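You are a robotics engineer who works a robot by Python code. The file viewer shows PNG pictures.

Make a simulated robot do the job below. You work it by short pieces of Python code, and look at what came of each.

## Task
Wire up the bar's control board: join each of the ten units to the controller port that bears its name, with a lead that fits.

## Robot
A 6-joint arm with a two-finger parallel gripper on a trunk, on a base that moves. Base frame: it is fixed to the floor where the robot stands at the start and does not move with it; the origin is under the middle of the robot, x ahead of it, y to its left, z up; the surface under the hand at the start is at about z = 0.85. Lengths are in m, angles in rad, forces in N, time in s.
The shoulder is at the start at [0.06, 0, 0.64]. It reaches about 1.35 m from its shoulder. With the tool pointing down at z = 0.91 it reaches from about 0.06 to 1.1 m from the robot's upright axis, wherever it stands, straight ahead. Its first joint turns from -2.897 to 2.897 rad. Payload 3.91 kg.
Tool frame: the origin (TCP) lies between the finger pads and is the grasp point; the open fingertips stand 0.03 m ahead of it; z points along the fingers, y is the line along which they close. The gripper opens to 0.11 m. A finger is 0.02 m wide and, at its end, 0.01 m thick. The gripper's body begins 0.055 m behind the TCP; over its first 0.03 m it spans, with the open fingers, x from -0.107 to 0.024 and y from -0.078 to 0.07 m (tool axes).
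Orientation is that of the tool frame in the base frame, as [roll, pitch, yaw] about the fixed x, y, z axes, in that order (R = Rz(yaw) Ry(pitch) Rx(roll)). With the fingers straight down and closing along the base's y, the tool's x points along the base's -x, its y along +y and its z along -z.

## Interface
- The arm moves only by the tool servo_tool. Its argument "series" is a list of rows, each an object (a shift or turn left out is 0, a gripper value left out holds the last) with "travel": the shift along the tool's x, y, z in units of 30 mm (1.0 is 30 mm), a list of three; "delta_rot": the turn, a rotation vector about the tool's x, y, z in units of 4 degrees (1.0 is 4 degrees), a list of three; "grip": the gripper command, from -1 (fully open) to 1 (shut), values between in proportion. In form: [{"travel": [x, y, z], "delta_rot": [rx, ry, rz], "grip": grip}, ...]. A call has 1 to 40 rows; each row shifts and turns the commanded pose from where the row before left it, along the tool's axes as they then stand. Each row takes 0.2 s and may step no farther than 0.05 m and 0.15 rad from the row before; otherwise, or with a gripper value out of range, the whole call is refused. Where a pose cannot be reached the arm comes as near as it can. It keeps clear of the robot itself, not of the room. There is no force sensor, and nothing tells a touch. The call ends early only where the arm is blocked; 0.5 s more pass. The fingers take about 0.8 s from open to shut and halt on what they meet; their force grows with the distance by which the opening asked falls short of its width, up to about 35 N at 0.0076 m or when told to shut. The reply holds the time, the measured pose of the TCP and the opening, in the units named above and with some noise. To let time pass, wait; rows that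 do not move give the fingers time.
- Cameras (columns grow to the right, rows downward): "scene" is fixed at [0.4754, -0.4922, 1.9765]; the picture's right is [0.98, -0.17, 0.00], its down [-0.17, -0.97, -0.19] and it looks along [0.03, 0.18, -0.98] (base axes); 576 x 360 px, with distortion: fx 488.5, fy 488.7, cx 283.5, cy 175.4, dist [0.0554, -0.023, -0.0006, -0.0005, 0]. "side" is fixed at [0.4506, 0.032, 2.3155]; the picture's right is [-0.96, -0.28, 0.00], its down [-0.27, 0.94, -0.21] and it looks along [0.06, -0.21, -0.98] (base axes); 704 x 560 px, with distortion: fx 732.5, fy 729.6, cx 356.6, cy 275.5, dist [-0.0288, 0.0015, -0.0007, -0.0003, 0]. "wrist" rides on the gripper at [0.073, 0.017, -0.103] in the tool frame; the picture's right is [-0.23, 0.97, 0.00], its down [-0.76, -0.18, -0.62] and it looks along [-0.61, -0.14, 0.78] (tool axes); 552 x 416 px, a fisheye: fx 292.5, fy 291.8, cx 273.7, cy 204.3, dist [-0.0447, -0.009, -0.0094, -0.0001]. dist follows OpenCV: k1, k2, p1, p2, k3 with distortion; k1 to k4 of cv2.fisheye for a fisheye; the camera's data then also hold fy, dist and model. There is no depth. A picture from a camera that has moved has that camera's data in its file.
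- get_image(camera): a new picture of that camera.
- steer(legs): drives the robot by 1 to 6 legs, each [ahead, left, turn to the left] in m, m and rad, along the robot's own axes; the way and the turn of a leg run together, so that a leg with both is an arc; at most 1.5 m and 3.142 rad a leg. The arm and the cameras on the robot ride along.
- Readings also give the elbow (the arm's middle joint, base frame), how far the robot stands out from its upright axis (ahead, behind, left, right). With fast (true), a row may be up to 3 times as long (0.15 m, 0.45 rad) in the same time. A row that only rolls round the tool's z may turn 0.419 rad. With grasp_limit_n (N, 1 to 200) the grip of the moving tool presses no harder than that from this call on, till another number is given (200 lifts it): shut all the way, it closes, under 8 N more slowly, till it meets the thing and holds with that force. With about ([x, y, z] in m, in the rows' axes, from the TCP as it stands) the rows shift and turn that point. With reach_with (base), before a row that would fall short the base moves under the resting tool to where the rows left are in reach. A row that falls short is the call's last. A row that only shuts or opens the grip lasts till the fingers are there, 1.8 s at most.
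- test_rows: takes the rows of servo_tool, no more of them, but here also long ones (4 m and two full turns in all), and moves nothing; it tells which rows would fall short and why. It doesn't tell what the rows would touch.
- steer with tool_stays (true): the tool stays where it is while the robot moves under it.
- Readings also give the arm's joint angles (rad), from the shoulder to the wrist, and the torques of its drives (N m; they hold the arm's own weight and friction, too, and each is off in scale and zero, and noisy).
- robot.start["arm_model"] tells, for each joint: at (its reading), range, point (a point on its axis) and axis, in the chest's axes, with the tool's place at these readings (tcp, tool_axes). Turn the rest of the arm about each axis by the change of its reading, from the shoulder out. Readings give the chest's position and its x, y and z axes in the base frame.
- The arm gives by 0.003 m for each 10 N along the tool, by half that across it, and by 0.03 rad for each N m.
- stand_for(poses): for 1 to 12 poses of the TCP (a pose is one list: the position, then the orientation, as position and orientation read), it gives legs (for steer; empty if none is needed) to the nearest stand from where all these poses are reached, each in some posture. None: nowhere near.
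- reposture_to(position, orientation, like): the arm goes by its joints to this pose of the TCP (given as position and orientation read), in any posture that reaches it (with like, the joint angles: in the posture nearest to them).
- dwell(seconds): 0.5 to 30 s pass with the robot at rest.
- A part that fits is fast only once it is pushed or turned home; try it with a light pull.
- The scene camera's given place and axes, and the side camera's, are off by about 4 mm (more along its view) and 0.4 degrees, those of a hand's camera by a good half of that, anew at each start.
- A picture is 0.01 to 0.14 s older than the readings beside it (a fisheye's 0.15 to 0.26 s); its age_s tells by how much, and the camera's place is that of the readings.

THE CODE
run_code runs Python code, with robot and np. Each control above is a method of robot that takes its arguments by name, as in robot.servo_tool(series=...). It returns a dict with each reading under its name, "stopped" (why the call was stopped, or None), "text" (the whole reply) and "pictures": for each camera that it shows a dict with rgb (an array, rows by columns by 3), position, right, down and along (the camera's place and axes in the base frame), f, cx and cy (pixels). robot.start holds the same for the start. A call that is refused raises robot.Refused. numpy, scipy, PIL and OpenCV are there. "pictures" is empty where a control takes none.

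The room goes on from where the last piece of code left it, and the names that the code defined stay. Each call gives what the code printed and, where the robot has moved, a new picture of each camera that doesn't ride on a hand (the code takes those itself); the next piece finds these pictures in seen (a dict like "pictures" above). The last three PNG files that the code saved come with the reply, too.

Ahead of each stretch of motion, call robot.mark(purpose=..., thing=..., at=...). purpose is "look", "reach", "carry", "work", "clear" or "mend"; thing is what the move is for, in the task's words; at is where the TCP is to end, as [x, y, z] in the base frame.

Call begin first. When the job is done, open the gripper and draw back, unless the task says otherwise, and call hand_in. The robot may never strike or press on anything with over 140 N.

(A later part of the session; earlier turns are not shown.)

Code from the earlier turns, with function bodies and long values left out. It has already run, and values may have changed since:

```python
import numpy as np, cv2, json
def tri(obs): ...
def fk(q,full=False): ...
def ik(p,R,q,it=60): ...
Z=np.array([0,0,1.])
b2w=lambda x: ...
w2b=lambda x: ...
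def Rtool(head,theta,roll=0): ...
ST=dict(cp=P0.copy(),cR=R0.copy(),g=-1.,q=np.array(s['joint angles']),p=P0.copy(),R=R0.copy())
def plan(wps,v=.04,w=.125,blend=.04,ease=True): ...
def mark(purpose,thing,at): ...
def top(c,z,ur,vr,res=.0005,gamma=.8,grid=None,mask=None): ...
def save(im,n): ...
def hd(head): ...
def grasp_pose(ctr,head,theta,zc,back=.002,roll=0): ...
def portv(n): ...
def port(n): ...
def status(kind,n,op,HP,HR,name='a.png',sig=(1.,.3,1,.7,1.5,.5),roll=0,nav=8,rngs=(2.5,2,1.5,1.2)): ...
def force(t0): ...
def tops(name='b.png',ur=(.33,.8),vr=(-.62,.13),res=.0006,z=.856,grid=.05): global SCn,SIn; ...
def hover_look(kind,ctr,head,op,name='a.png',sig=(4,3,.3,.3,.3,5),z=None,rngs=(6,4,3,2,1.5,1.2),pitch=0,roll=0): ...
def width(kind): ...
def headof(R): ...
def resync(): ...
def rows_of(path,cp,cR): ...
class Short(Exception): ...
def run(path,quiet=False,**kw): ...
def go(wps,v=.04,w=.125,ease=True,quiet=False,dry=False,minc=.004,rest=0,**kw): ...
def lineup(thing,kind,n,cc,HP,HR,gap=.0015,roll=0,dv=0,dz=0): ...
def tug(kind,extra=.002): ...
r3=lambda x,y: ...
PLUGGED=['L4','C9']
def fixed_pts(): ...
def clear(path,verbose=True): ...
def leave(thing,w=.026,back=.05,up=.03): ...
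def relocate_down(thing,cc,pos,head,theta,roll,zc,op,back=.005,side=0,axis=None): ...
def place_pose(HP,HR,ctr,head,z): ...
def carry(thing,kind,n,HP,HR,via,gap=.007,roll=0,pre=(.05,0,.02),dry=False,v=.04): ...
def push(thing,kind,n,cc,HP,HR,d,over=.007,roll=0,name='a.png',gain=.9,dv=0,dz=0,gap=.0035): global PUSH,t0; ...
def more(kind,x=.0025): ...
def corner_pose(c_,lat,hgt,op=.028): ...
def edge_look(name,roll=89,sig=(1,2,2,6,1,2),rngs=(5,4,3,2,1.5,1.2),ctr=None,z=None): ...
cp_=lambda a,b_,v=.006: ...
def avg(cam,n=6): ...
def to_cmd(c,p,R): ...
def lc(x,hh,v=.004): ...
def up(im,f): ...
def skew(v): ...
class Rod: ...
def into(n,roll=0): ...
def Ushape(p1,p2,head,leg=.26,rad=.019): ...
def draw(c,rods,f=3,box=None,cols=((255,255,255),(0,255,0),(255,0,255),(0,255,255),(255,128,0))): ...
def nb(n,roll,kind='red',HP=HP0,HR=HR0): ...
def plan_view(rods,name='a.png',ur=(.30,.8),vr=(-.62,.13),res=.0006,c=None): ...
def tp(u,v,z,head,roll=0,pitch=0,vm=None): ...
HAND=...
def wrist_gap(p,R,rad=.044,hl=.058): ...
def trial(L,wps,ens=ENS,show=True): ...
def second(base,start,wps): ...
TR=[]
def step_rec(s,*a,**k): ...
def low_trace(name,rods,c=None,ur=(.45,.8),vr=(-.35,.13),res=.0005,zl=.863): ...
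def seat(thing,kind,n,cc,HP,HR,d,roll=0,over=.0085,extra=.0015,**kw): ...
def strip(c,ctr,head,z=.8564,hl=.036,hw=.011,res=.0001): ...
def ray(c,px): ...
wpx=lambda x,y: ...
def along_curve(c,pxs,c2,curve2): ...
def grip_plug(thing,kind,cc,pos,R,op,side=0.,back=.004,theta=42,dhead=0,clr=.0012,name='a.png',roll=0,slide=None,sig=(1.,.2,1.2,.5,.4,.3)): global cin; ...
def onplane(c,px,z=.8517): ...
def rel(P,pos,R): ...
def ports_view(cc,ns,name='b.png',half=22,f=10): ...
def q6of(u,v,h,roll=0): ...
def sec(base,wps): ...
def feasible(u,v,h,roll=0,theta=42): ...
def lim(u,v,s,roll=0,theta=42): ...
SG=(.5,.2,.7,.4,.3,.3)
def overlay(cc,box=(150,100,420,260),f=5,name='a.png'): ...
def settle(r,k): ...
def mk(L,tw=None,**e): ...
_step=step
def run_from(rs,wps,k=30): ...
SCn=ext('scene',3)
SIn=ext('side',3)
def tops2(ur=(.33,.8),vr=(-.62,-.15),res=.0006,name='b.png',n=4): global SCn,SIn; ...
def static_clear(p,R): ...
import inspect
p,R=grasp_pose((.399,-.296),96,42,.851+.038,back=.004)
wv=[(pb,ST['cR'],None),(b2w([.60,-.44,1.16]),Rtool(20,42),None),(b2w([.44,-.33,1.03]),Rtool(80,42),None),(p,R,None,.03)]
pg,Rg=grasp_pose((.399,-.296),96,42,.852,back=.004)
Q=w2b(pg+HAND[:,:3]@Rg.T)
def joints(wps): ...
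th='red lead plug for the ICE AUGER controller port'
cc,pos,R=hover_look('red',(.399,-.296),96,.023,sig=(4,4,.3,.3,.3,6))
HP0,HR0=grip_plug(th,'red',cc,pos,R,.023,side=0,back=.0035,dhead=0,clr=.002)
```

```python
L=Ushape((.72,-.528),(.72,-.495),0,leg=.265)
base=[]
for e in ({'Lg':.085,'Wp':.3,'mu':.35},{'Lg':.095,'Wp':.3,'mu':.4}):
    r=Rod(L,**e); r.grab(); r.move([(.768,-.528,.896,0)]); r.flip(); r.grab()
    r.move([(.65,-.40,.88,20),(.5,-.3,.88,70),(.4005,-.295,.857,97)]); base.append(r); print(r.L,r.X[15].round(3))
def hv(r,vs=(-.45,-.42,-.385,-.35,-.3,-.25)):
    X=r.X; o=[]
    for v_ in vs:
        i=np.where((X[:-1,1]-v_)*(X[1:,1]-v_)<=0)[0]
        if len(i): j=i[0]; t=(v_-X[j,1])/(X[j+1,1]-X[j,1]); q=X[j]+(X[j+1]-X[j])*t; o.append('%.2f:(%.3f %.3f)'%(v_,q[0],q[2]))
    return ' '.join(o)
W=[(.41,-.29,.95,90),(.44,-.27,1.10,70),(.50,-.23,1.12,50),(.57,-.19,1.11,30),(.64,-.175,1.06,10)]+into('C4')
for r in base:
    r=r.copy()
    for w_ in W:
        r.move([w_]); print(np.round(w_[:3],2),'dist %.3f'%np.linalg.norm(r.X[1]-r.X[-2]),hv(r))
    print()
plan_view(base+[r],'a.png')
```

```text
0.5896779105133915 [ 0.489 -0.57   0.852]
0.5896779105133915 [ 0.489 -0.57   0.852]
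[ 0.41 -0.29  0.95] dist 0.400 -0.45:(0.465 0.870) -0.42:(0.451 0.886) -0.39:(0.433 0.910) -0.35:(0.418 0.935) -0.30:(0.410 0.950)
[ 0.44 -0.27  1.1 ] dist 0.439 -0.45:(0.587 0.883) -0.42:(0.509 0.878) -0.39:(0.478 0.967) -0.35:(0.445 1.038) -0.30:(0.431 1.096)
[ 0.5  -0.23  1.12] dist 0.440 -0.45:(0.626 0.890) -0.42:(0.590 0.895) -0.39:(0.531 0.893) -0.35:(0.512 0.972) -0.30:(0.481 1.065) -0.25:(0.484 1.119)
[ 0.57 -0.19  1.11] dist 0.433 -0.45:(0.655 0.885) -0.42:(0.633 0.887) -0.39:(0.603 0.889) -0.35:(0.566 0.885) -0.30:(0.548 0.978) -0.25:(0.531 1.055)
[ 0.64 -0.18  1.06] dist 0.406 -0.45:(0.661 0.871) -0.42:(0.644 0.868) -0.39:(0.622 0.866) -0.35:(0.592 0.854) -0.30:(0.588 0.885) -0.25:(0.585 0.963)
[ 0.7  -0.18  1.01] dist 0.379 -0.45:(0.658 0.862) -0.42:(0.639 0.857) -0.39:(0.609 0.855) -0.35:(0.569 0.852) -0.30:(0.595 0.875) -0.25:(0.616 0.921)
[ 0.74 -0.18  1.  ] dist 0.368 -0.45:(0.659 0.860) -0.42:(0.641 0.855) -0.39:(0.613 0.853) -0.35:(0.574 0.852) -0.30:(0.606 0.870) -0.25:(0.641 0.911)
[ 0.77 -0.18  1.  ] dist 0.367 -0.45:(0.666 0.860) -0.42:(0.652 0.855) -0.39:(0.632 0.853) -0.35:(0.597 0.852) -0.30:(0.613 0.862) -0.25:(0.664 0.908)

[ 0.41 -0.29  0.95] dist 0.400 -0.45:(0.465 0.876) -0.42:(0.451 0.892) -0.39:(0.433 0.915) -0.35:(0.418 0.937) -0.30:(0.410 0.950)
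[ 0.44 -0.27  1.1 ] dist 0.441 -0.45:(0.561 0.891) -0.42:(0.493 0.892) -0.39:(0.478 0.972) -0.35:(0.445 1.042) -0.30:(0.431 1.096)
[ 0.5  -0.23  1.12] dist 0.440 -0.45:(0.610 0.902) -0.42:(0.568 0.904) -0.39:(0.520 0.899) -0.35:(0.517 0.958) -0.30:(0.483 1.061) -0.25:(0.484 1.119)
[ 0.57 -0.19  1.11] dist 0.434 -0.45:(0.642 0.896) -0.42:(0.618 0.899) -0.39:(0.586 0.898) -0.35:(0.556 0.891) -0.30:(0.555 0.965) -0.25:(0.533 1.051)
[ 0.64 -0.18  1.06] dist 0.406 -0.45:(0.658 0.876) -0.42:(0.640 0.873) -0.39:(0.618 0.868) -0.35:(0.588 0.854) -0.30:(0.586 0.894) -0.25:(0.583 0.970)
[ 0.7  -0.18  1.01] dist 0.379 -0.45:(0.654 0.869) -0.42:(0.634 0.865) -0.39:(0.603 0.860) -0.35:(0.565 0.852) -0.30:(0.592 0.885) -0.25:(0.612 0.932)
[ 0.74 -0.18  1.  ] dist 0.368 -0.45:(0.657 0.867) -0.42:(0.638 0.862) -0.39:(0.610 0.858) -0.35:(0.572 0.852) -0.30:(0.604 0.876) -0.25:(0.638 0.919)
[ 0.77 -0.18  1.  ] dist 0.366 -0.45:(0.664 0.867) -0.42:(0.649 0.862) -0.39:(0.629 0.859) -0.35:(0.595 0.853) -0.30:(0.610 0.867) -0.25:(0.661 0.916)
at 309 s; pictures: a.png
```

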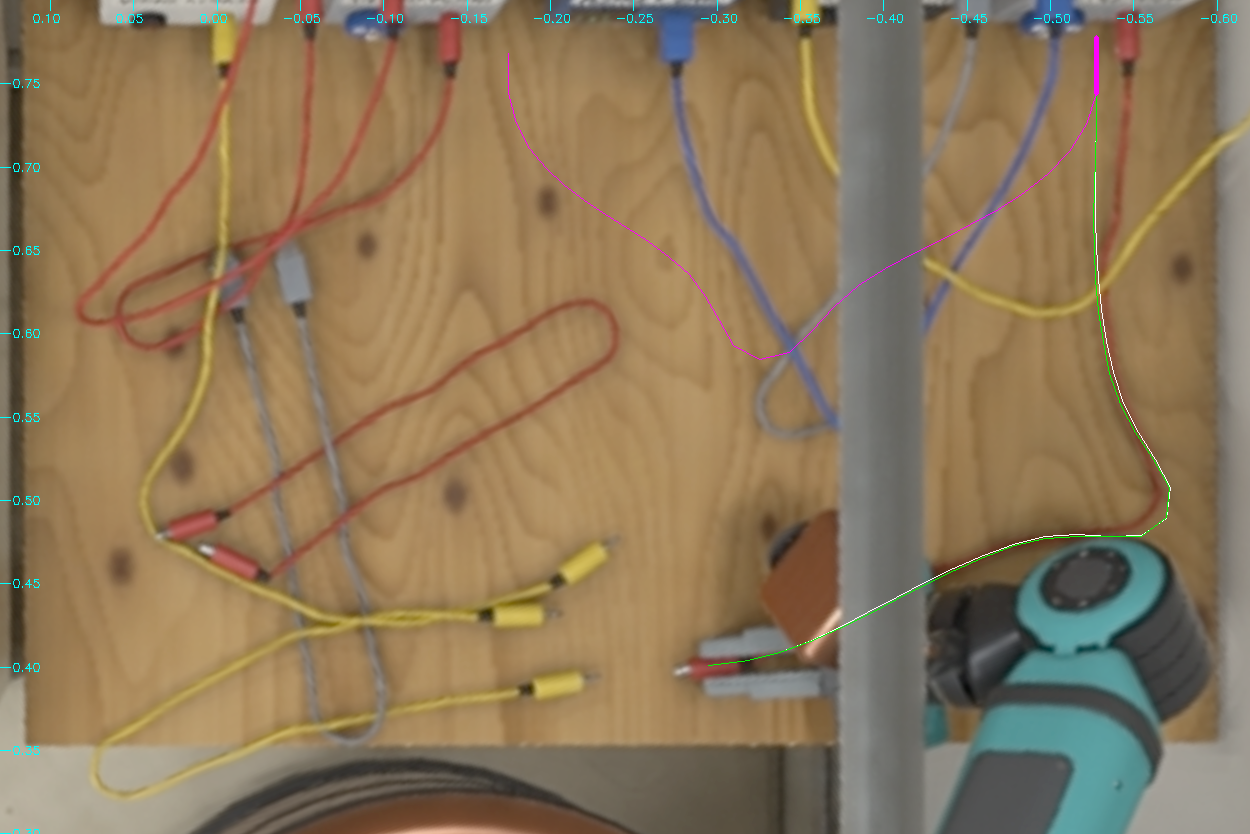

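```python
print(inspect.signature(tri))
save(np.hstack([up(SCn['rgb'][215:285,260:350],8),up(SIn['rgb'][175:245,340:430],8)]),'a.png')
W=[(.41,-.29,.95,90),(.43,-.27,1.14,75),(.49,-.22,1.16,50),(.57,-.18,1.14,30),(.64,-.175,1.07,10)]
for r in base:
    r=r.copy()
    for w_ in W+into('C4')[:1]:
        r.move([w_]); print(np.round(w_[:3],2),'dist %.3f'%np.linalg.norm(r.X[1]-r.X[-2]),hv(r))
    print()
via=[tp(*w_) for w_ in W]
print(nb('C4',0,'red',HP0,HR0))
carry(th,'red','C4',HP0,HR0,via,gap=.006,roll=0,dry=True)
```

```text
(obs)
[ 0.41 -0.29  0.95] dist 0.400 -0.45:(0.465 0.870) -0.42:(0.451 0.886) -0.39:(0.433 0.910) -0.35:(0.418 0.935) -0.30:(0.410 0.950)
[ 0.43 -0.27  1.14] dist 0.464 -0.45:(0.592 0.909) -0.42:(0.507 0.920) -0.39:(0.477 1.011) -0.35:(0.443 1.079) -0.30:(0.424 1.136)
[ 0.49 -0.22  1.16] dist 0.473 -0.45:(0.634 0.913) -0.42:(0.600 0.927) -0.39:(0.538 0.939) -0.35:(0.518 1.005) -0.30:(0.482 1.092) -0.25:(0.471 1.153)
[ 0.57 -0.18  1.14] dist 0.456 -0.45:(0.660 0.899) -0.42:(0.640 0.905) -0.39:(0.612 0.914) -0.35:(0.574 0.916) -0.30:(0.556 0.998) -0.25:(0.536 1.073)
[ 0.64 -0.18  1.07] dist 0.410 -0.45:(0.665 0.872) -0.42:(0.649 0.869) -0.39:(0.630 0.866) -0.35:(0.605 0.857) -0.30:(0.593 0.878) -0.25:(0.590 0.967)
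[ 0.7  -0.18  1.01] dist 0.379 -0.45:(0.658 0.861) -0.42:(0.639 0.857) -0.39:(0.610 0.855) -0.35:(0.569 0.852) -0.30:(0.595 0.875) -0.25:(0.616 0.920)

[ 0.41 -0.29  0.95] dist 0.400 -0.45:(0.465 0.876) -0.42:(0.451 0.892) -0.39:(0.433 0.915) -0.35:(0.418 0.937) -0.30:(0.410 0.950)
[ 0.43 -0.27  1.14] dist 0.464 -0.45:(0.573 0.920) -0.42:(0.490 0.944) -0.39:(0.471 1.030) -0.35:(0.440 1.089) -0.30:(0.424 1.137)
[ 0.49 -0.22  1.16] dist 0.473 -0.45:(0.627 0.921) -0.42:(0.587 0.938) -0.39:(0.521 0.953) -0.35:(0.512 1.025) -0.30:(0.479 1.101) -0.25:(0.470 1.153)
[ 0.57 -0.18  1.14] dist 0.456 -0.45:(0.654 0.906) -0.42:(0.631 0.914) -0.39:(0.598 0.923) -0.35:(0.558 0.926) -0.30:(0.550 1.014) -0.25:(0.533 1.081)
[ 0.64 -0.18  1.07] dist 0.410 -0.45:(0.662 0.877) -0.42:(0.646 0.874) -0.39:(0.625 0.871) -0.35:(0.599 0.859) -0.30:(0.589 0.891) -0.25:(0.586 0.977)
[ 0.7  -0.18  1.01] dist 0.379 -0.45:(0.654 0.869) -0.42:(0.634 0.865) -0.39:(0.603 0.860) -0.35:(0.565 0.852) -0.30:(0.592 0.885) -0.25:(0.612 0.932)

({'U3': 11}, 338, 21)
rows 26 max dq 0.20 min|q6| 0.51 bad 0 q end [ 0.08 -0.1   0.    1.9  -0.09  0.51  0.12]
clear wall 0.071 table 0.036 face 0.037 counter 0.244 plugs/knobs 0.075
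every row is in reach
at 309 s; pictures: scene, side, a.png
```

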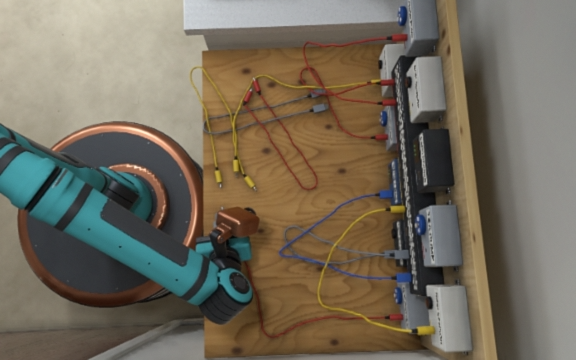

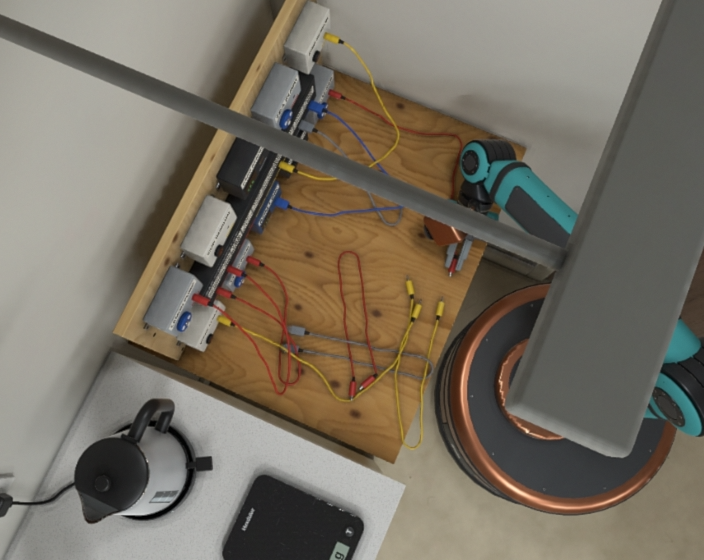

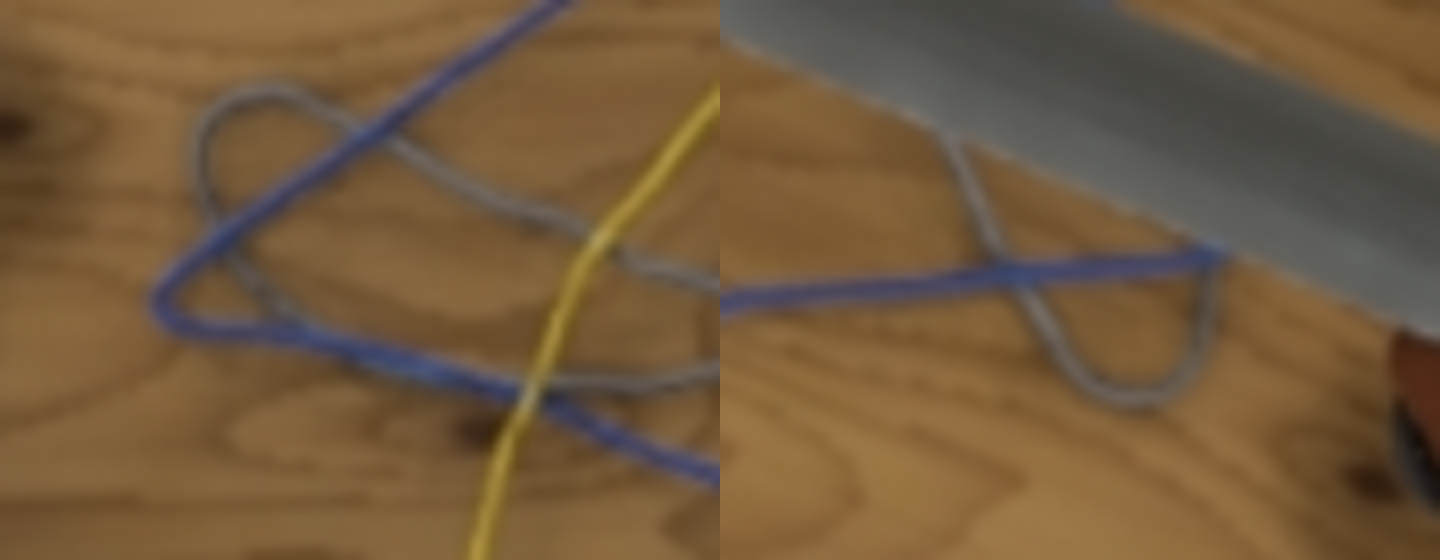

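```python
carry(th,'red','C4',HP0,HR0,via,gap=.006,roll=0,v=.04)
cc,HP,HR,d=status('red','C4',width('red'),HP0,HR0,sig=SG)
```

```text
rows 26 max dq 0.20 min|q6| 0.51 bad 0 q end [ 0.08 -0.1   0.    1.9  -0.09  0.51  0.12]
clear wall 0.071 table 0.036 face 0.037 counter 0.244 plugs/knobs 0.075
t 314.4 tcp(b) [ 0.734  -0.1749  1.0174] err mm [ 1.8  1.5 -1.7] rot mrad [-5.7 -3.6  1.2] open 0.0115
reg edges 552 med 0.063  dp [-0.47  0.58 -1.44] dr [ 1.  -0.9 -0.3] sd [0.04 0.07 0.1  0.13 0.55 0.28]
plug fit n 28 med px 0.14 d [ 0.01 -0.02 -0.02  0.    0.09 -0.11] sd [0.44 0.08 0.12 0.4  0.21 0.23]
in hand: ctr [ 4.24  0.1  31.3 ]  theta 42.10 yaw -0.09
tip - port mm [-5.4   0.66 -2.4 ] | uvz [ 0.7531 -0.1743  0.9925] head -0.1 pitch 0.2 roll -0.3
cam-implied - cmd [ 0.46  2.08 -2.58] [-5.7 -5.4 -0.5] cam in measured tool [ 0.0746  0.0177 -0.1033]
at 314 s; pictures: scene, side, a.png
```

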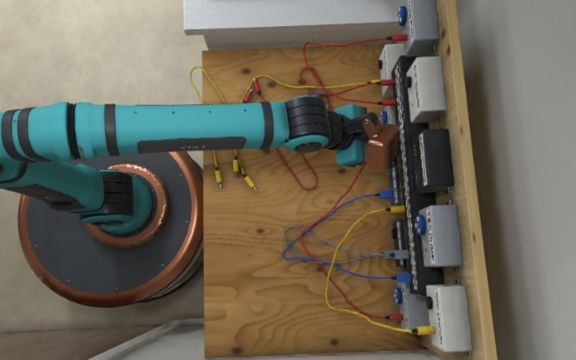

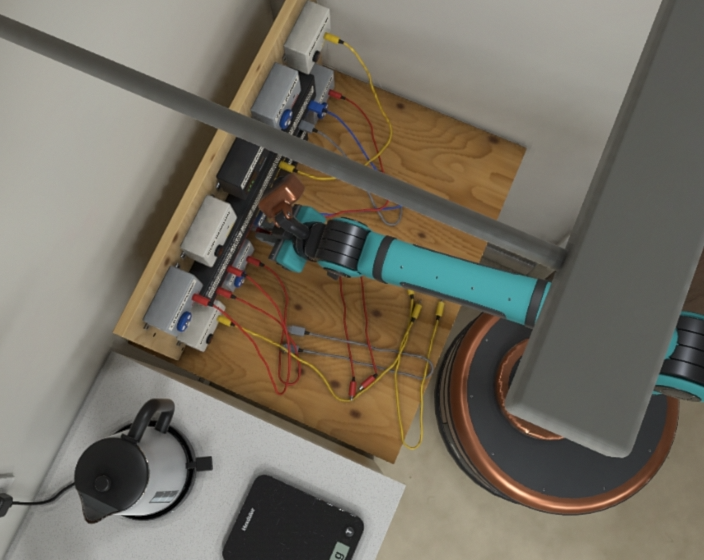

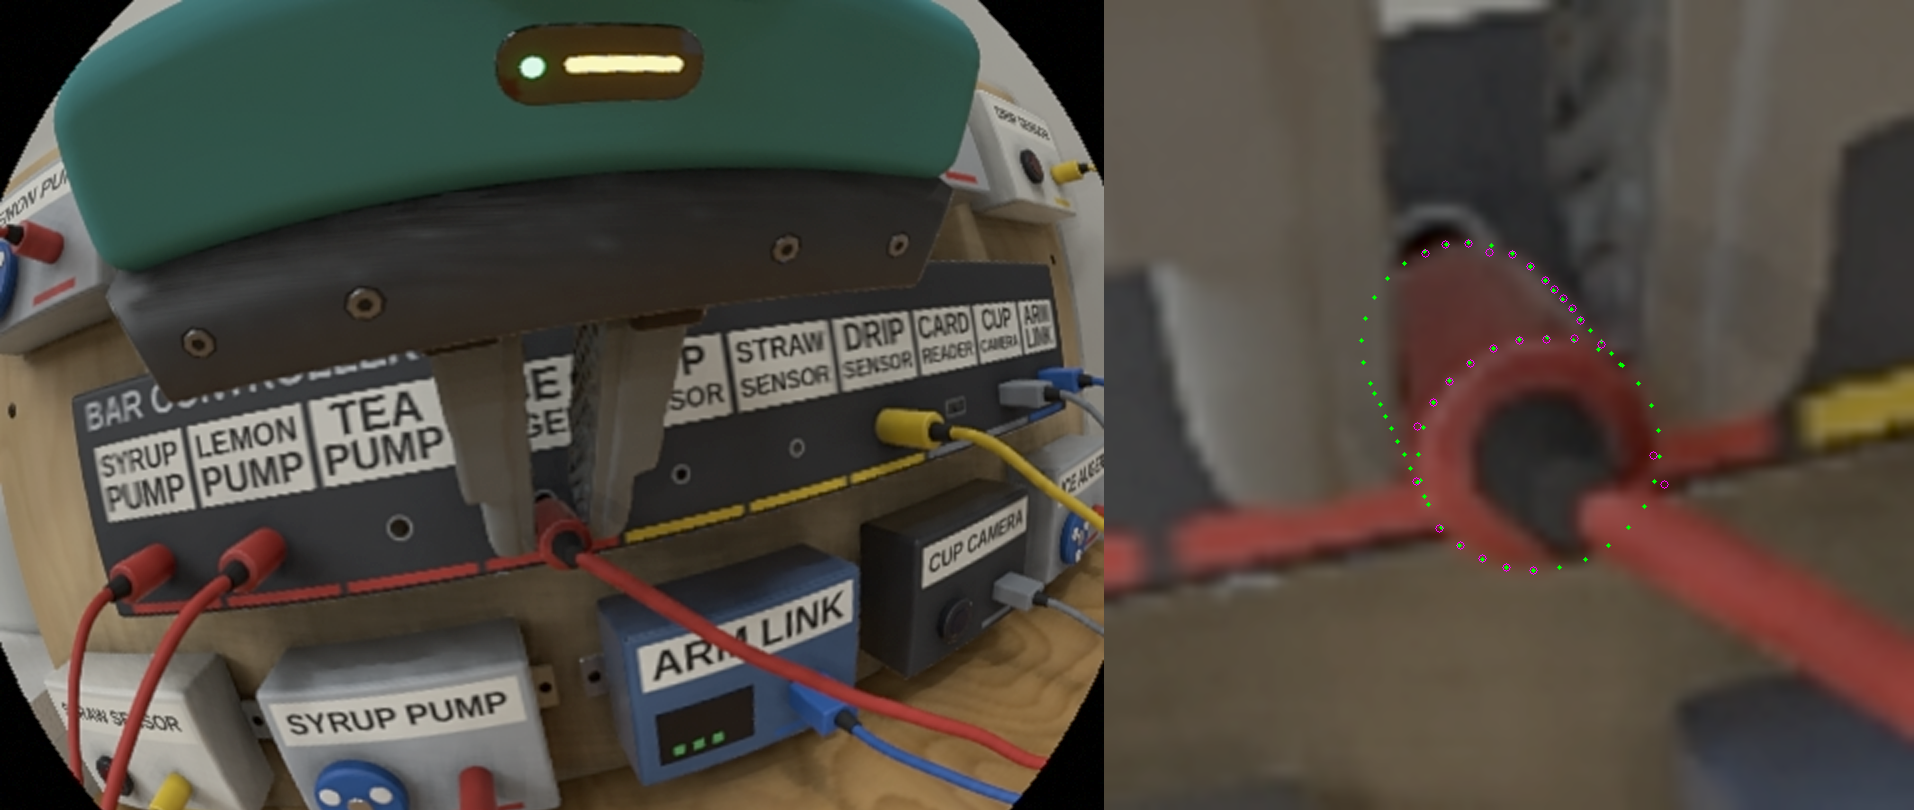

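```python
ok=seat(th,'red','C4',cc,HP,HR,d,roll=0,over=.009,gap=.003); print(ok)
```

```text
reg edges 562 med 0.070  dp [-0.4  -0.6  -0.78] dr [ 3.4 -4.8  0.3] sd [0.04 0.06 0.08 0.12 0.47 0.25]
plug fit n 27 med px 0.20 d [-0.15 -0.04 -0.02  0.   -0.11 -0.26] sd [0.37 0.08 0.11 0.4  0.27 0.24]
in hand: ctr [ 4.35  0.06 31.2 ]  theta 42.20 yaw -0.35
tip - port mm [10.95 -0.25 -0.37] | uvz [ 0.7695 -0.1753  0.9949] head -0.0 pitch -0.8 roll -0.0
cam-implied - cmd [-6.56  1.73 -2.06] [-6.4  9.6  3.7] cam in measured tool [ 0.074   0.0168 -0.1022]
body front to face mm -1.5  lag mm 7.0 force [19.3  0.7  3. ]
light pull: hand came back -0.1 mm force [-4.4  0.1  2.5]
True
at 318 s; pictures: scene, side, a.png
```

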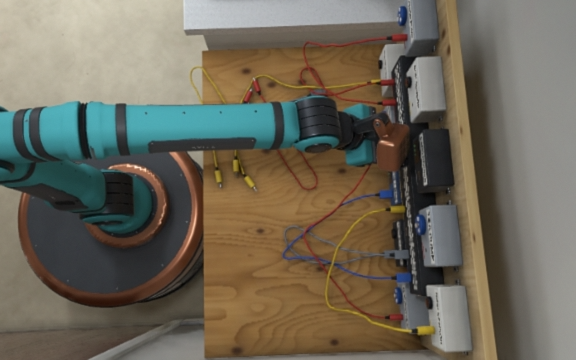

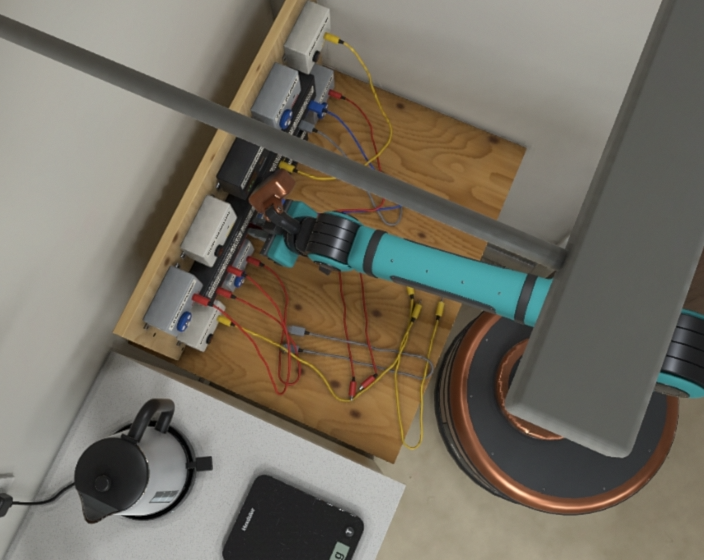

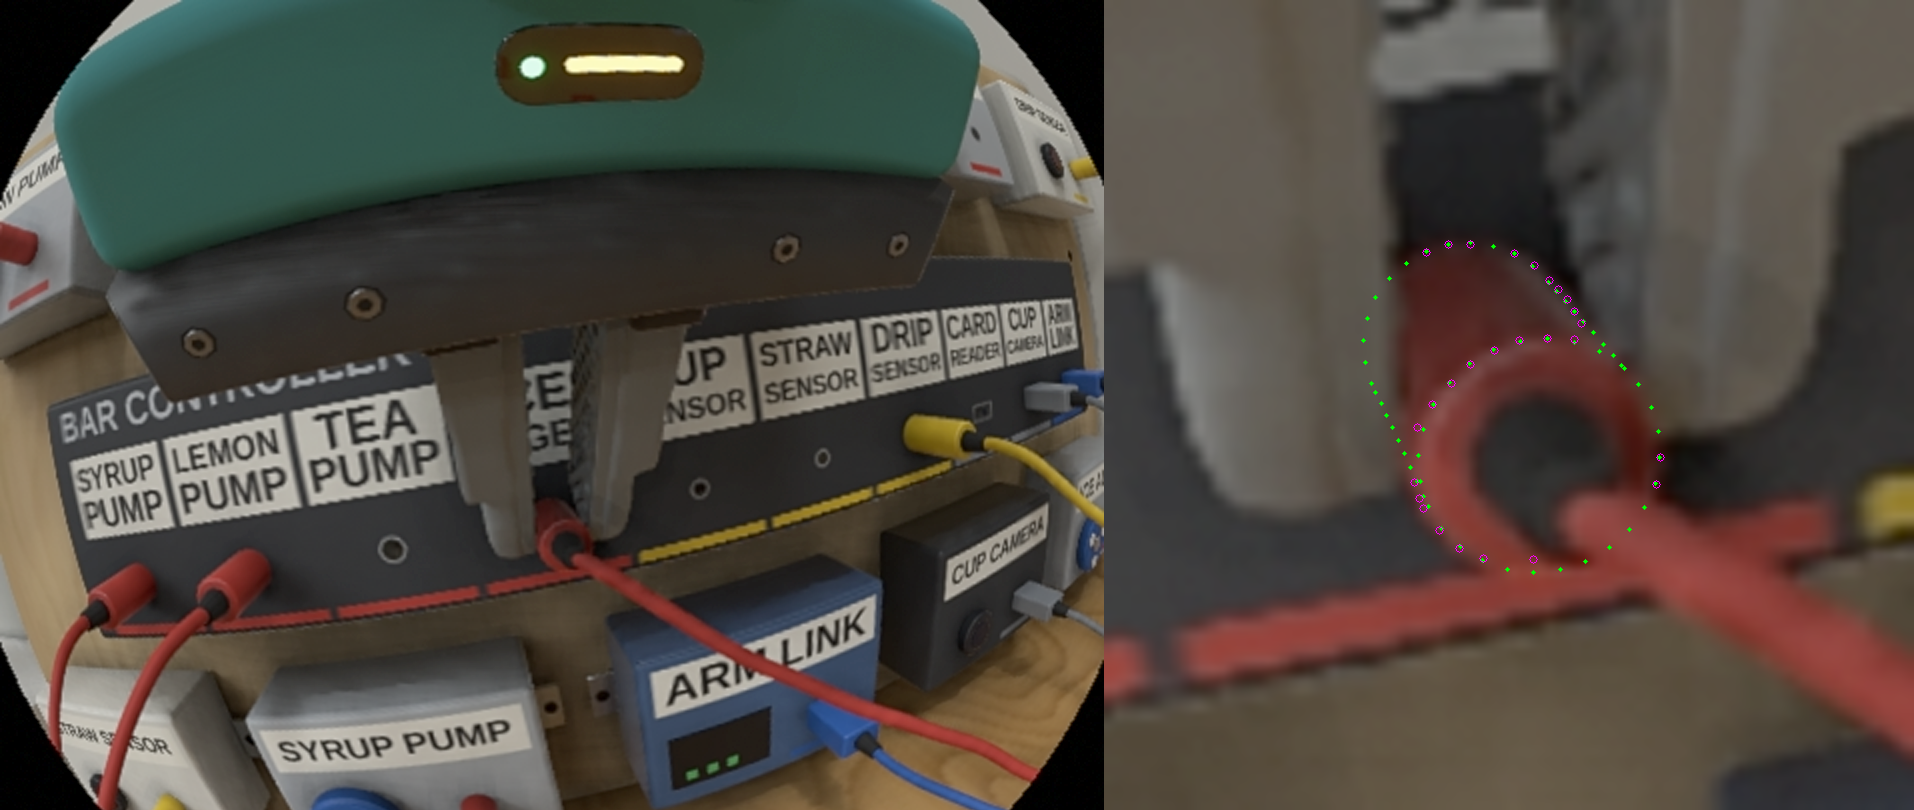

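```python
PLUGGED.append('C4')
a=top(SCn,.854,(.30,.68),(-.26,.12),.0004,.7,grid=None) if True else None
b_=top(SIn,.854,(.30,.68),(-.26,.12),.0004,.7,grid=None)
save(np.hstack([a,b_]),'b.png')
```

```text
at 318 s; pictures: b.png
```

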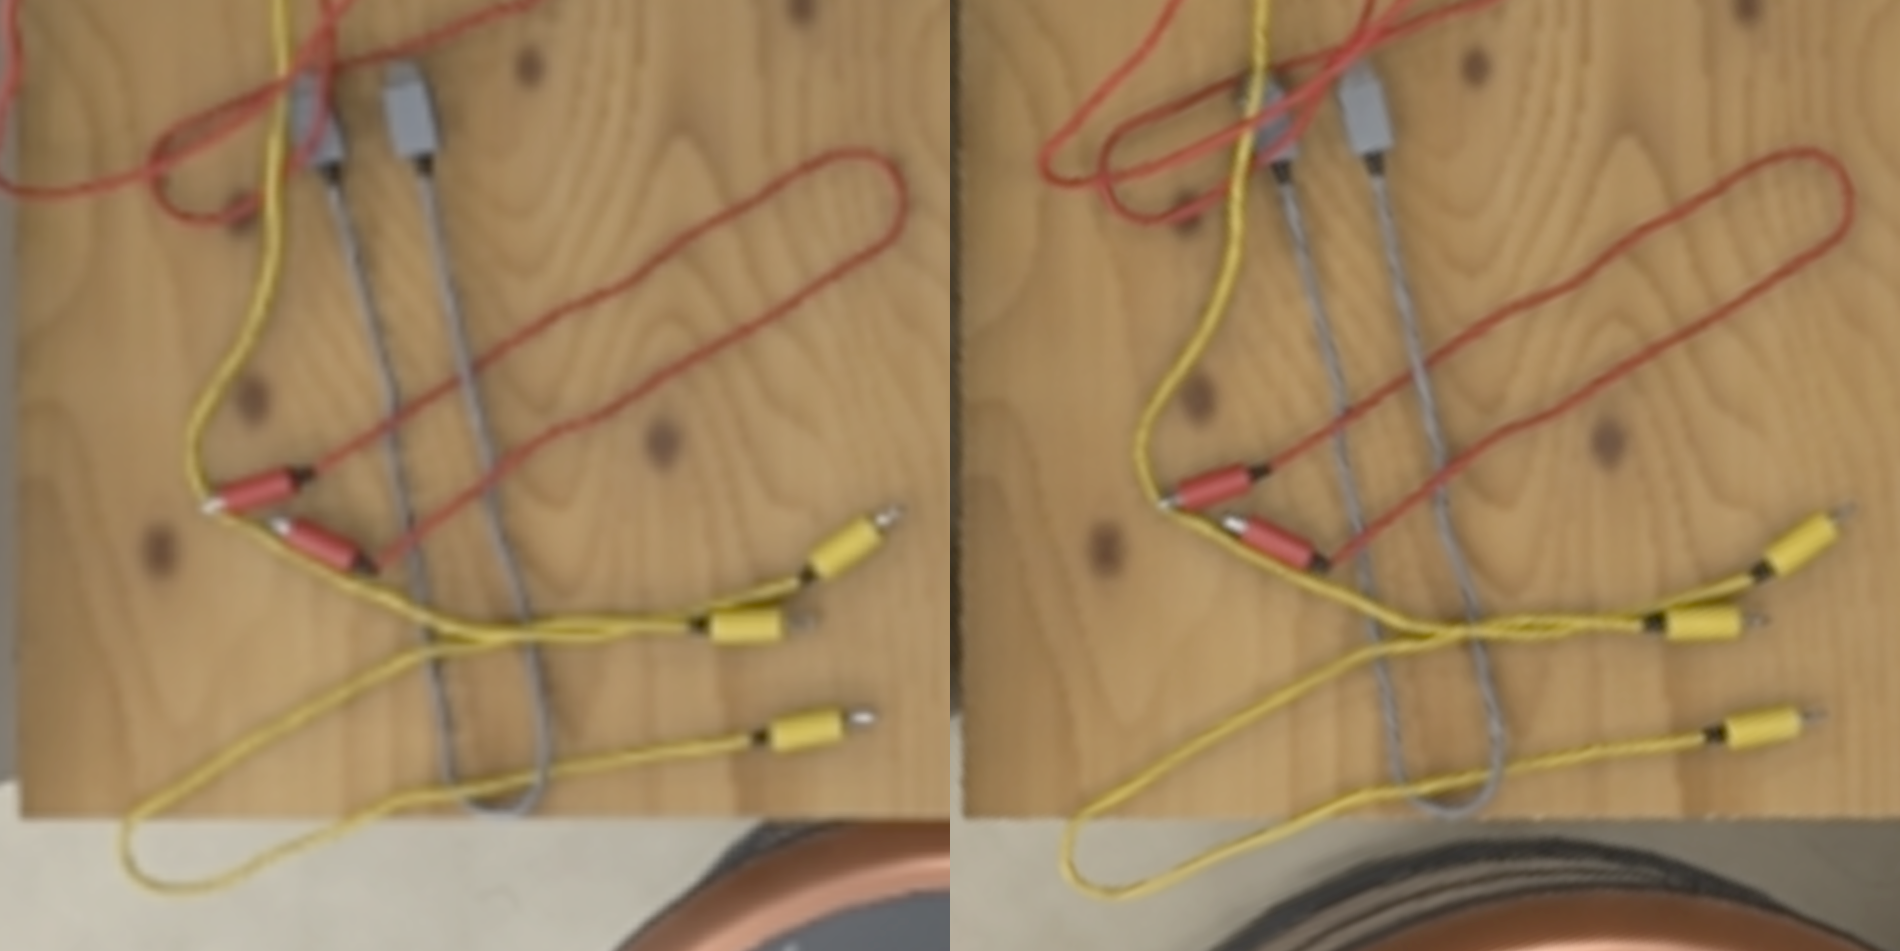

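```python
def px2(P): P=np.array(P,float); return np.c_[.68-P[:,1]*.0004,.12-P[:,0]*.0004]
LD=px2([(325,543),(372,568),(420,530),(490,480),(560,430),(660,378),(760,322),(860,262),(900,222),(903,185),(865,153),(820,160),(730,215),(630,275),(540,330),(470,372),(390,422),(305,473),(255,490)])
LG=px2([(745,625),(695,625),(600,620),(500,635),(420,655),(330,700),(220,765),(140,815),(125,850),(150,882),(200,887),(280,858),(380,808),(460,790),(560,768),(680,748),(755,738),(808,728)])
LY=px2([(410,112),(425,168),(450,290),(480,430),(505,550),(530,640),(545,740),(535,795),(500,813),(462,800),(447,760),(432,660),(410,530),(388,380),(358,265),(332,180),(318,122)])
EN=({'Lg':.085,'Wp':.3,'mu':.35},{'Lg':.095,'Wp':.3,'mu':.4})
def simrun(L,W,tw=None):
    out=[]
    for e in EN:
        r=mk(L,tw=tw,**e); r.grab(); r.move(W); settle(r,10); print(r.other(),'tip',r.X[15].round(3)); out.append(r)
    return out
rD=simrun(LD,[(.46,-.02,.95,55),(.52,-.07,1.05,30),(.62,-.12,1.06,10)]+into('C3'))
rG=simrun(LG,[(.44,-.18,.95,-80),(.50,-.19,1.05,-45),(.62,-.21,1.06,-10)]+into('C5'))
rY=simrun(LY,[(.62,-.06,.93,5),(.60,-.15,1.05,0),(.62,-.30,1.08,0)]+into('C8'))
Lf=Ushape((.72,.0),(.72,-.033),0,leg=.265); bF=[]
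for e in EN:
    r=Rod(Lf,**e); r.grab(); r.move([(.768,.0,.896,0)]); r.flip(); r.grab()
    r.move([(.65,-.12,.88,-20),(.5,-.2,.88,-50),(.459,-.216,.857,-60)]); bF.append(r)
rF=[]
for r in bF:
    r=r.copy(); r.move([(.46,-.22,.95,-55),(.48,-.24,1.12,-40),(.56,-.26,1.13,-20),(.64,-.265,1.07,-5)]+into('C6')); rF.append(r)
plan_view([rD[0],rG[0],rY[0],rF[0],bF[0],rD[1],rG[1],rF[1]],'a.png',vr=(-.45,.15),res=.0005)
```

```text
[  0.486   0.019   0.856 111.      0.   ] tip [ 0.571 -0.234  0.855]
[  0.488   0.019   0.856 110.      0.   ] tip [ 0.566 -0.241  0.86 ]
[   0.357   -0.203    0.847 -165.     -18.   ] tip [ 0.603 -0.083  0.852]
[   0.353   -0.204    0.85  -167.     -13.   ] tip [ 0.598 -0.085  0.853]
[ 0.622  0.006  0.856 71.     0.   ] tip [ 0.54  -0.273  0.852]
[ 0.619  0.007  0.856 77.     0.   ] tip [ 0.539 -0.272  0.852]
at 318 s; pictures: a.png
```

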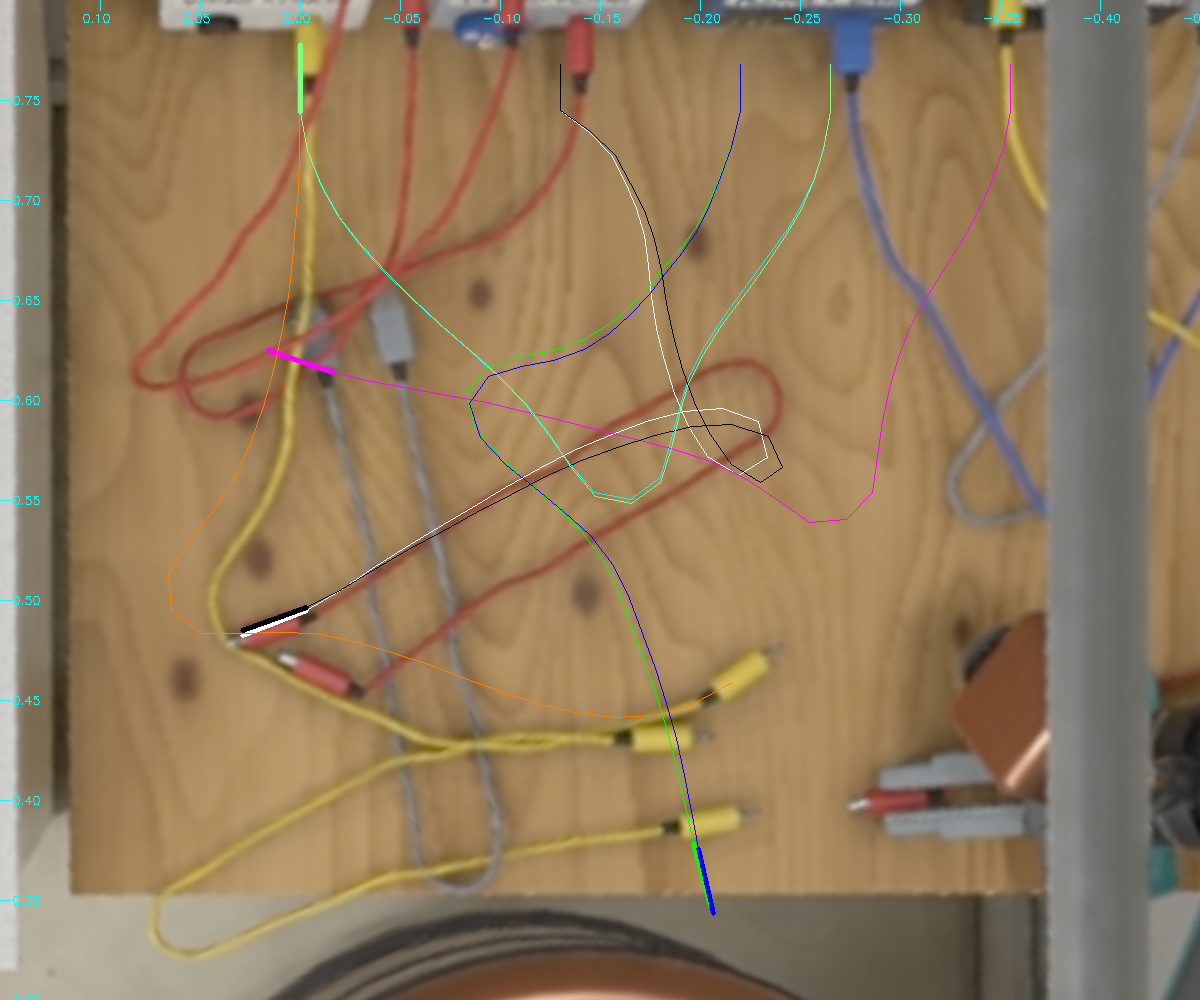

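```python
def rollof(r):
    R=r.R[-1]; y=R[:,1]; return round(np.degrees(np.arctan2(y[2],R[2,2])))
res={}
for nm,W in (('C8',[(.62,-.06,.93,5),(.60,-.15,1.05,0),(.62,-.30,1.08,0)]+into('C8')),('U3',[(.62,-.06,.93,5),(.58,-.17,1.05,0),(.62,-.25,1.14,0)]+into('U3'))):
    rs=simrun(LY,W); print(nm,[rollof(r) for r in rs]); res[nm]=rs
fin={}
for nm,n2 in (('C8','U3'),('U3','C8')):
    r=res[nm][0].copy(); o=r.other(); r.flip(); r.grab()
    r.move([(o[0],o[1],.858,o[3]),(.55,-.06,.9,50),(.52,-.15,1.05,20),(.60,port(n2)[1],port(n2)[2]+.05,0)]+into(n2)); settle(r,20); fin[nm]=r; print(nm,r.X[::3].round(3).tolist())
plan_view([res['C8'][0],res['U3'][0],fin['C8'],fin['U3']],'a.png',vr=(-.5,.15),res=.0006)
for n in ('C3','C5','C6','C8'):
    print(n,[(ro,nb(n,ro,'yellow',HP0,HR0)[0]) for ro in (-50,-35,-20,0,20,35)])
```

```text
[ 0.622  0.006  0.856 71.     0.   ] tip [ 0.54  -0.273  0.852]
[ 0.619  0.007  0.856 77.     0.   ] tip [ 0.539 -0.272  0.852]
C8 [3, -1]
[ 0.603  0.017  0.856 99.     1.   ] tip [ 0.685 -0.261  0.868]
[  0.603   0.015   0.856 102.      1.   ] tip [ 0.68  -0.265  0.872]
U3 [-90, -90]
C8 [[0.768, -0.265, 1.119], [0.715, -0.263, 1.093], [0.696, -0.254, 1.039], [0.686, -0.24, 0.983], [0.682, -0.22, 0.929], [0.68, -0.198, 0.879], [0.664, -0.248, 0.87], [0.659, -0.299, 0.895], [0.673, -0.336, 0.937], [0.708, -0.352, 0.979], [0.778, -0.355, 0.995]]
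U3 [[0.768, -0.355, 0.995], [0.709, -0.351, 0.979], [0.68, -0.33, 0.934], [0.674, -0.288, 0.896], [0.672, -0.231, 0.883], [0.647, -0.189, 0.892], [0.649, -0.22, 0.936], [0.668, -0.24, 0.986], [0.686, -0.25, 1.041], [0.713, -0.258, 1.092], [0.777, -0.264, 1.116]]
C3 [(-50, {'U1': 7}), (-35, {'U2': 7}), (-20, {'U2': 2}), (0, {'U2': 7}), (20, {'U3': 7}), (35, {'U3': 5})]
C5 [(-50, {'U2': -8}), (-35, {'U2': 0}), (-20, {}), (0, {'U3': 1}), (20, {'U3': 5}), (35, {})]
C6 [(-50, {'U2': 9}), (-35, {'U3': 4}), (-20, {'U3': 4}), (0, {'U3': 9}), (20, {'U4': 5}), (35, {'U4': 4})]
C8 [(-50, {'U3': -8}), (-35, {'U3': 0}), (-20, {'U4': 10}), (0, {'U4': 4}), (20, {'U4': 8}), (35, {})]
at 318 s; pictures: a.png
```

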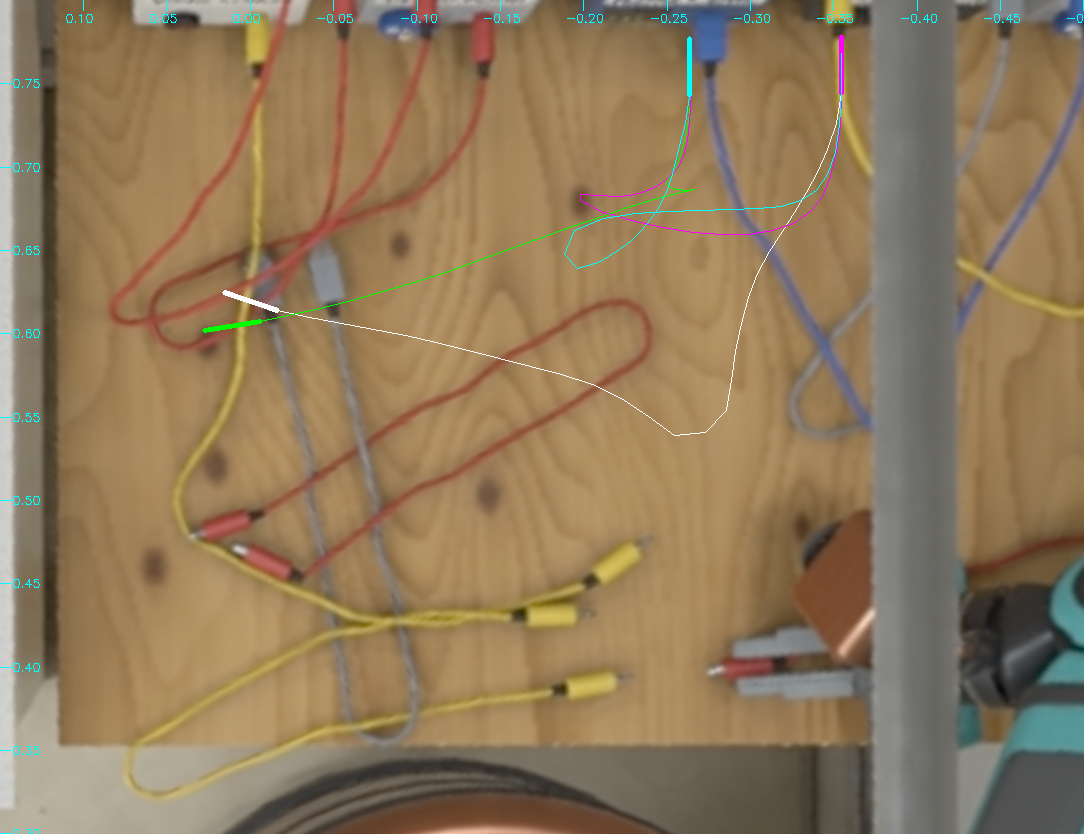

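```python
paths={'hi':[(.62,-.06,.93,5),(.60,-.15,1.05,0),(.62,-.30,1.08,0)],
       'lo':[(.61,-.07,.90,0),(.54,-.20,.94,-25),(.50,-.33,1.0,-30),(.58,-.36,1.07,-10)],
       'up':[(.62,-.06,.93,5),(.55,-.12,1.12,0),(.52,-.25,1.15,-10),(.60,-.34,1.10,0)]}
im=np.ascontiguousarray(top(SIn,.856,(.30,.8),(-.5,.13),.0006,.7,grid=.05)); ims=[]
for nm,W in paths.items():
    TR.clear(); r=mk(LY,**EN[0]); r.grab(); Rod.step=step_rec; r.move(W+into('C8')); Rod.step=_step
    I=im.copy(); print(nm,r.other(),rollof(r))
    for k,X in enumerate(TR[::8]):
        q=np.c_[(.13-X[:,1])/.0006,(.8-X[:,0])/.0006].astype(np.int32)
        for i in range(len(q)-1):
            h=min(1,(X[i,2]-.852)/.04); cv2.line(I,tuple(map(int,q[i])),tuple(map(int,q[i+1])),(int(255*h),int(255*h),255) if h>.15 else (0,0,0),1)
    print([X[15].round(2).tolist() for X in TR[::8]])
    ims.append(I[:, 100:900])
save(np.hstack(ims[:2]),'a.png'); save(ims[2],'b.png')
```

```text
hi [ 0.622  0.006  0.856 68.     0.   ] 3
[[0.35, -0.08, 0.85], [0.35, -0.08, 0.85], [0.36, -0.08, 0.85], [0.37, -0.1, 0.85], [0.39, -0.14, 0.85], [0.41, -0.16, 0.86], [0.43, -0.19, 0.86], [0.45, -0.22, 0.86], [0.47, -0.24, 0.86], [0.48, -0.25, 0.85], [0.49, -0.25, 0.85], [0.52, -0.26, 0.85], [0.54, -0.27, 0.85]]
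lo [ 0.616 -0.001  0.856 68.     0.   ] 3
[[0.35, -0.08, 0.85], [0.35, -0.06, 0.85], [0.34, -0.04, 0.85], [0.34, -0.03, 0.85], [0.34, -0.03, 0.85], [0.34, -0.05, 0.85], [0.35, -0.09, 0.85], [0.36, -0.13, 0.85], [0.39, -0.18, 0.85], [0.43, -0.22, 0.85], [0.46, -0.24, 0.85], [0.47, -0.25, 0.85], [0.49, -0.26, 0.85], [0.51, -0.27, 0.85], [0.54, -0.28, 0.85]]
up [ 0.624  0.008  0.856 70.     0.   ] 3
[[0.35, -0.08, 0.85], [0.35, -0.08, 0.85], [0.35, -0.08, 0.85], [0.36, -0.08, 0.85], [0.37, -0.11, 0.86], [0.41, -0.15, 0.86], [0.42, -0.17, 0.89], [0.43, -0.19, 0.89], [0.44, -0.21, 0.89], [0.46, -0.23, 0.89], [0.49, -0.25, 0.87], [0.52, -0.26, 0.86], [0.51, -0.26, 0.85], [0.5, -0.25, 0.85], [0.5, -0.25, 0.85], [0.53, -0.27, 0.85], [0.54, -0.27, 0.85]]
at 318 s; pictures: a.png, b.png
```

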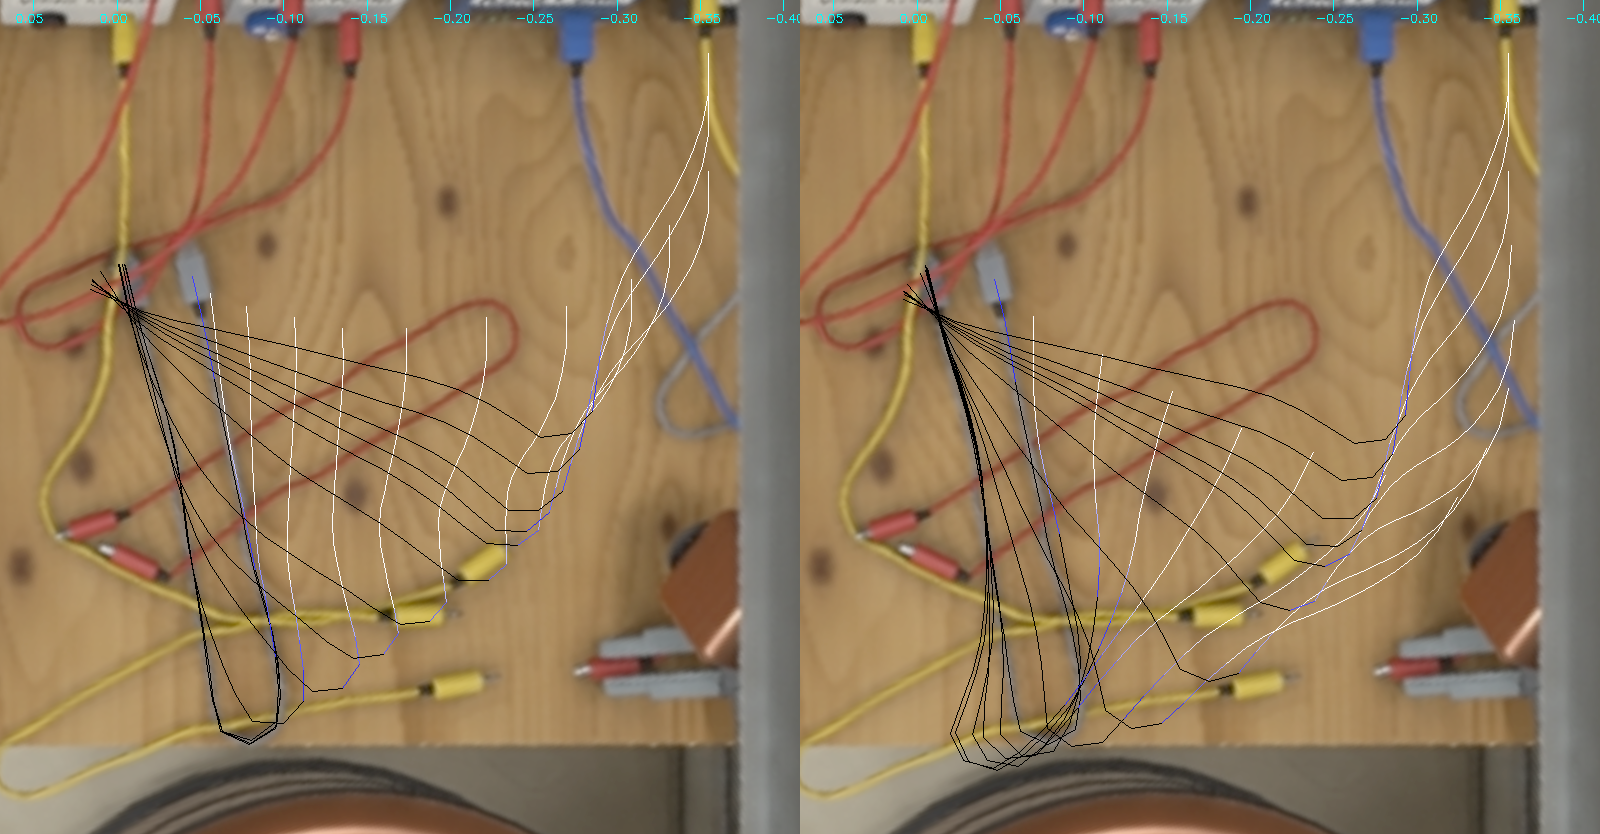

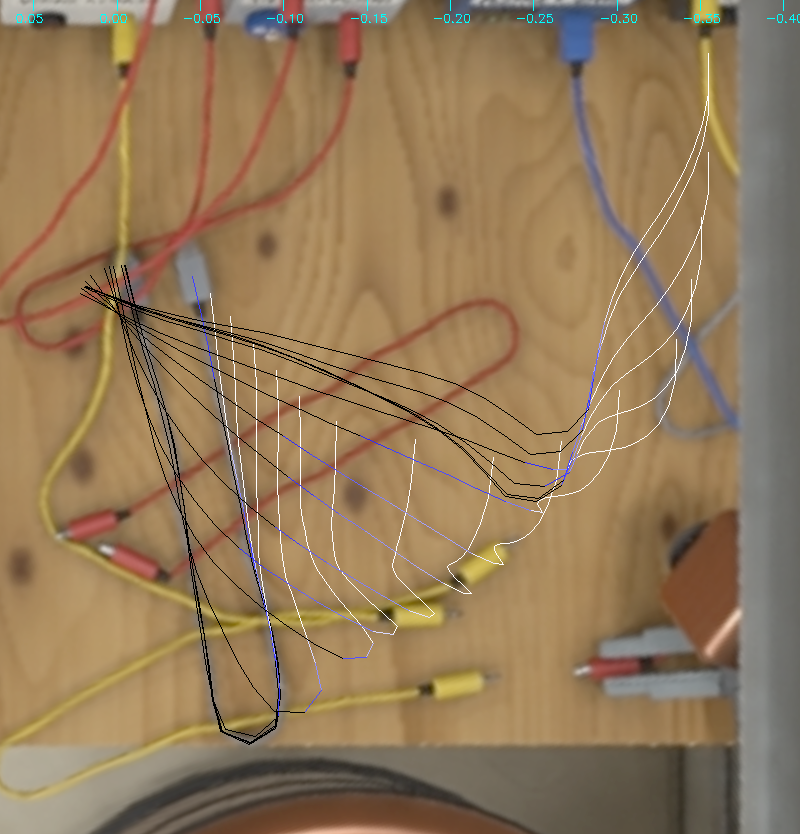

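```python
leave(th,.024)
th='grey lead plug for the CARD READER controller port'
p,R=grasp_pose((.634,-.045),10,42,.851+.028,back=.034)
pg,Rg=grasp_pose((.634,-.045),10,42,.852,back=.004)
mark('reach',th,pg); go([(b2w([.60,-.13,1.03]),Rtool(4,42),None),(p-hd(10)*.025+Z*.04,R,None),(p,R,None,.025)],rest=2)
cc,pos,R=hover_look('grey',(.634,-.045),10,.024,sig=(4,4,.3,.3,.3,6))
```

```text
opening 0.0236 t 318.2 None
rows 12 max dq 0.06 min|q6| 0.34 bad 0 q end [-0.18 -0.27  0.    2.26 -0.33  0.34  0.41]
clear wall 0.337 table 0.057 face 0.073 counter 0.136 plugs/knobs 0.101
t 321.9 tcp(b) [ 0.5868 -0.0527  0.904 ] err mm [ 1.7  0.9 -2.5] rot mrad [-3.9 -7.   2.3] open 0.0236
reg wood 13782 ncc 0.70  dp [ 0.32 -2.09  0.48] dr [ 0.4 -2.9  1.7] sd [0.21 0.22 0.11 0.45 0.59 1.02]
cam-implied - cmd [ 1.76 -0.01 -2.91] [ -3.2 -10.2   3.9] cam in measured tool [ 0.0736  0.0158 -0.1026]
plug fit n 59 med px 0.32 d [-2.49 -0.34  0.55  0.05 -0.43  1.91] sd [0.71 0.08 0.24 0.28 0.22 0.3 ]
uvz [ 0.6316 -0.0458  0.8553] head 11.9 pitch 0.4 roll 0.0
at 322 s; pictures: scene, side, a.png
```

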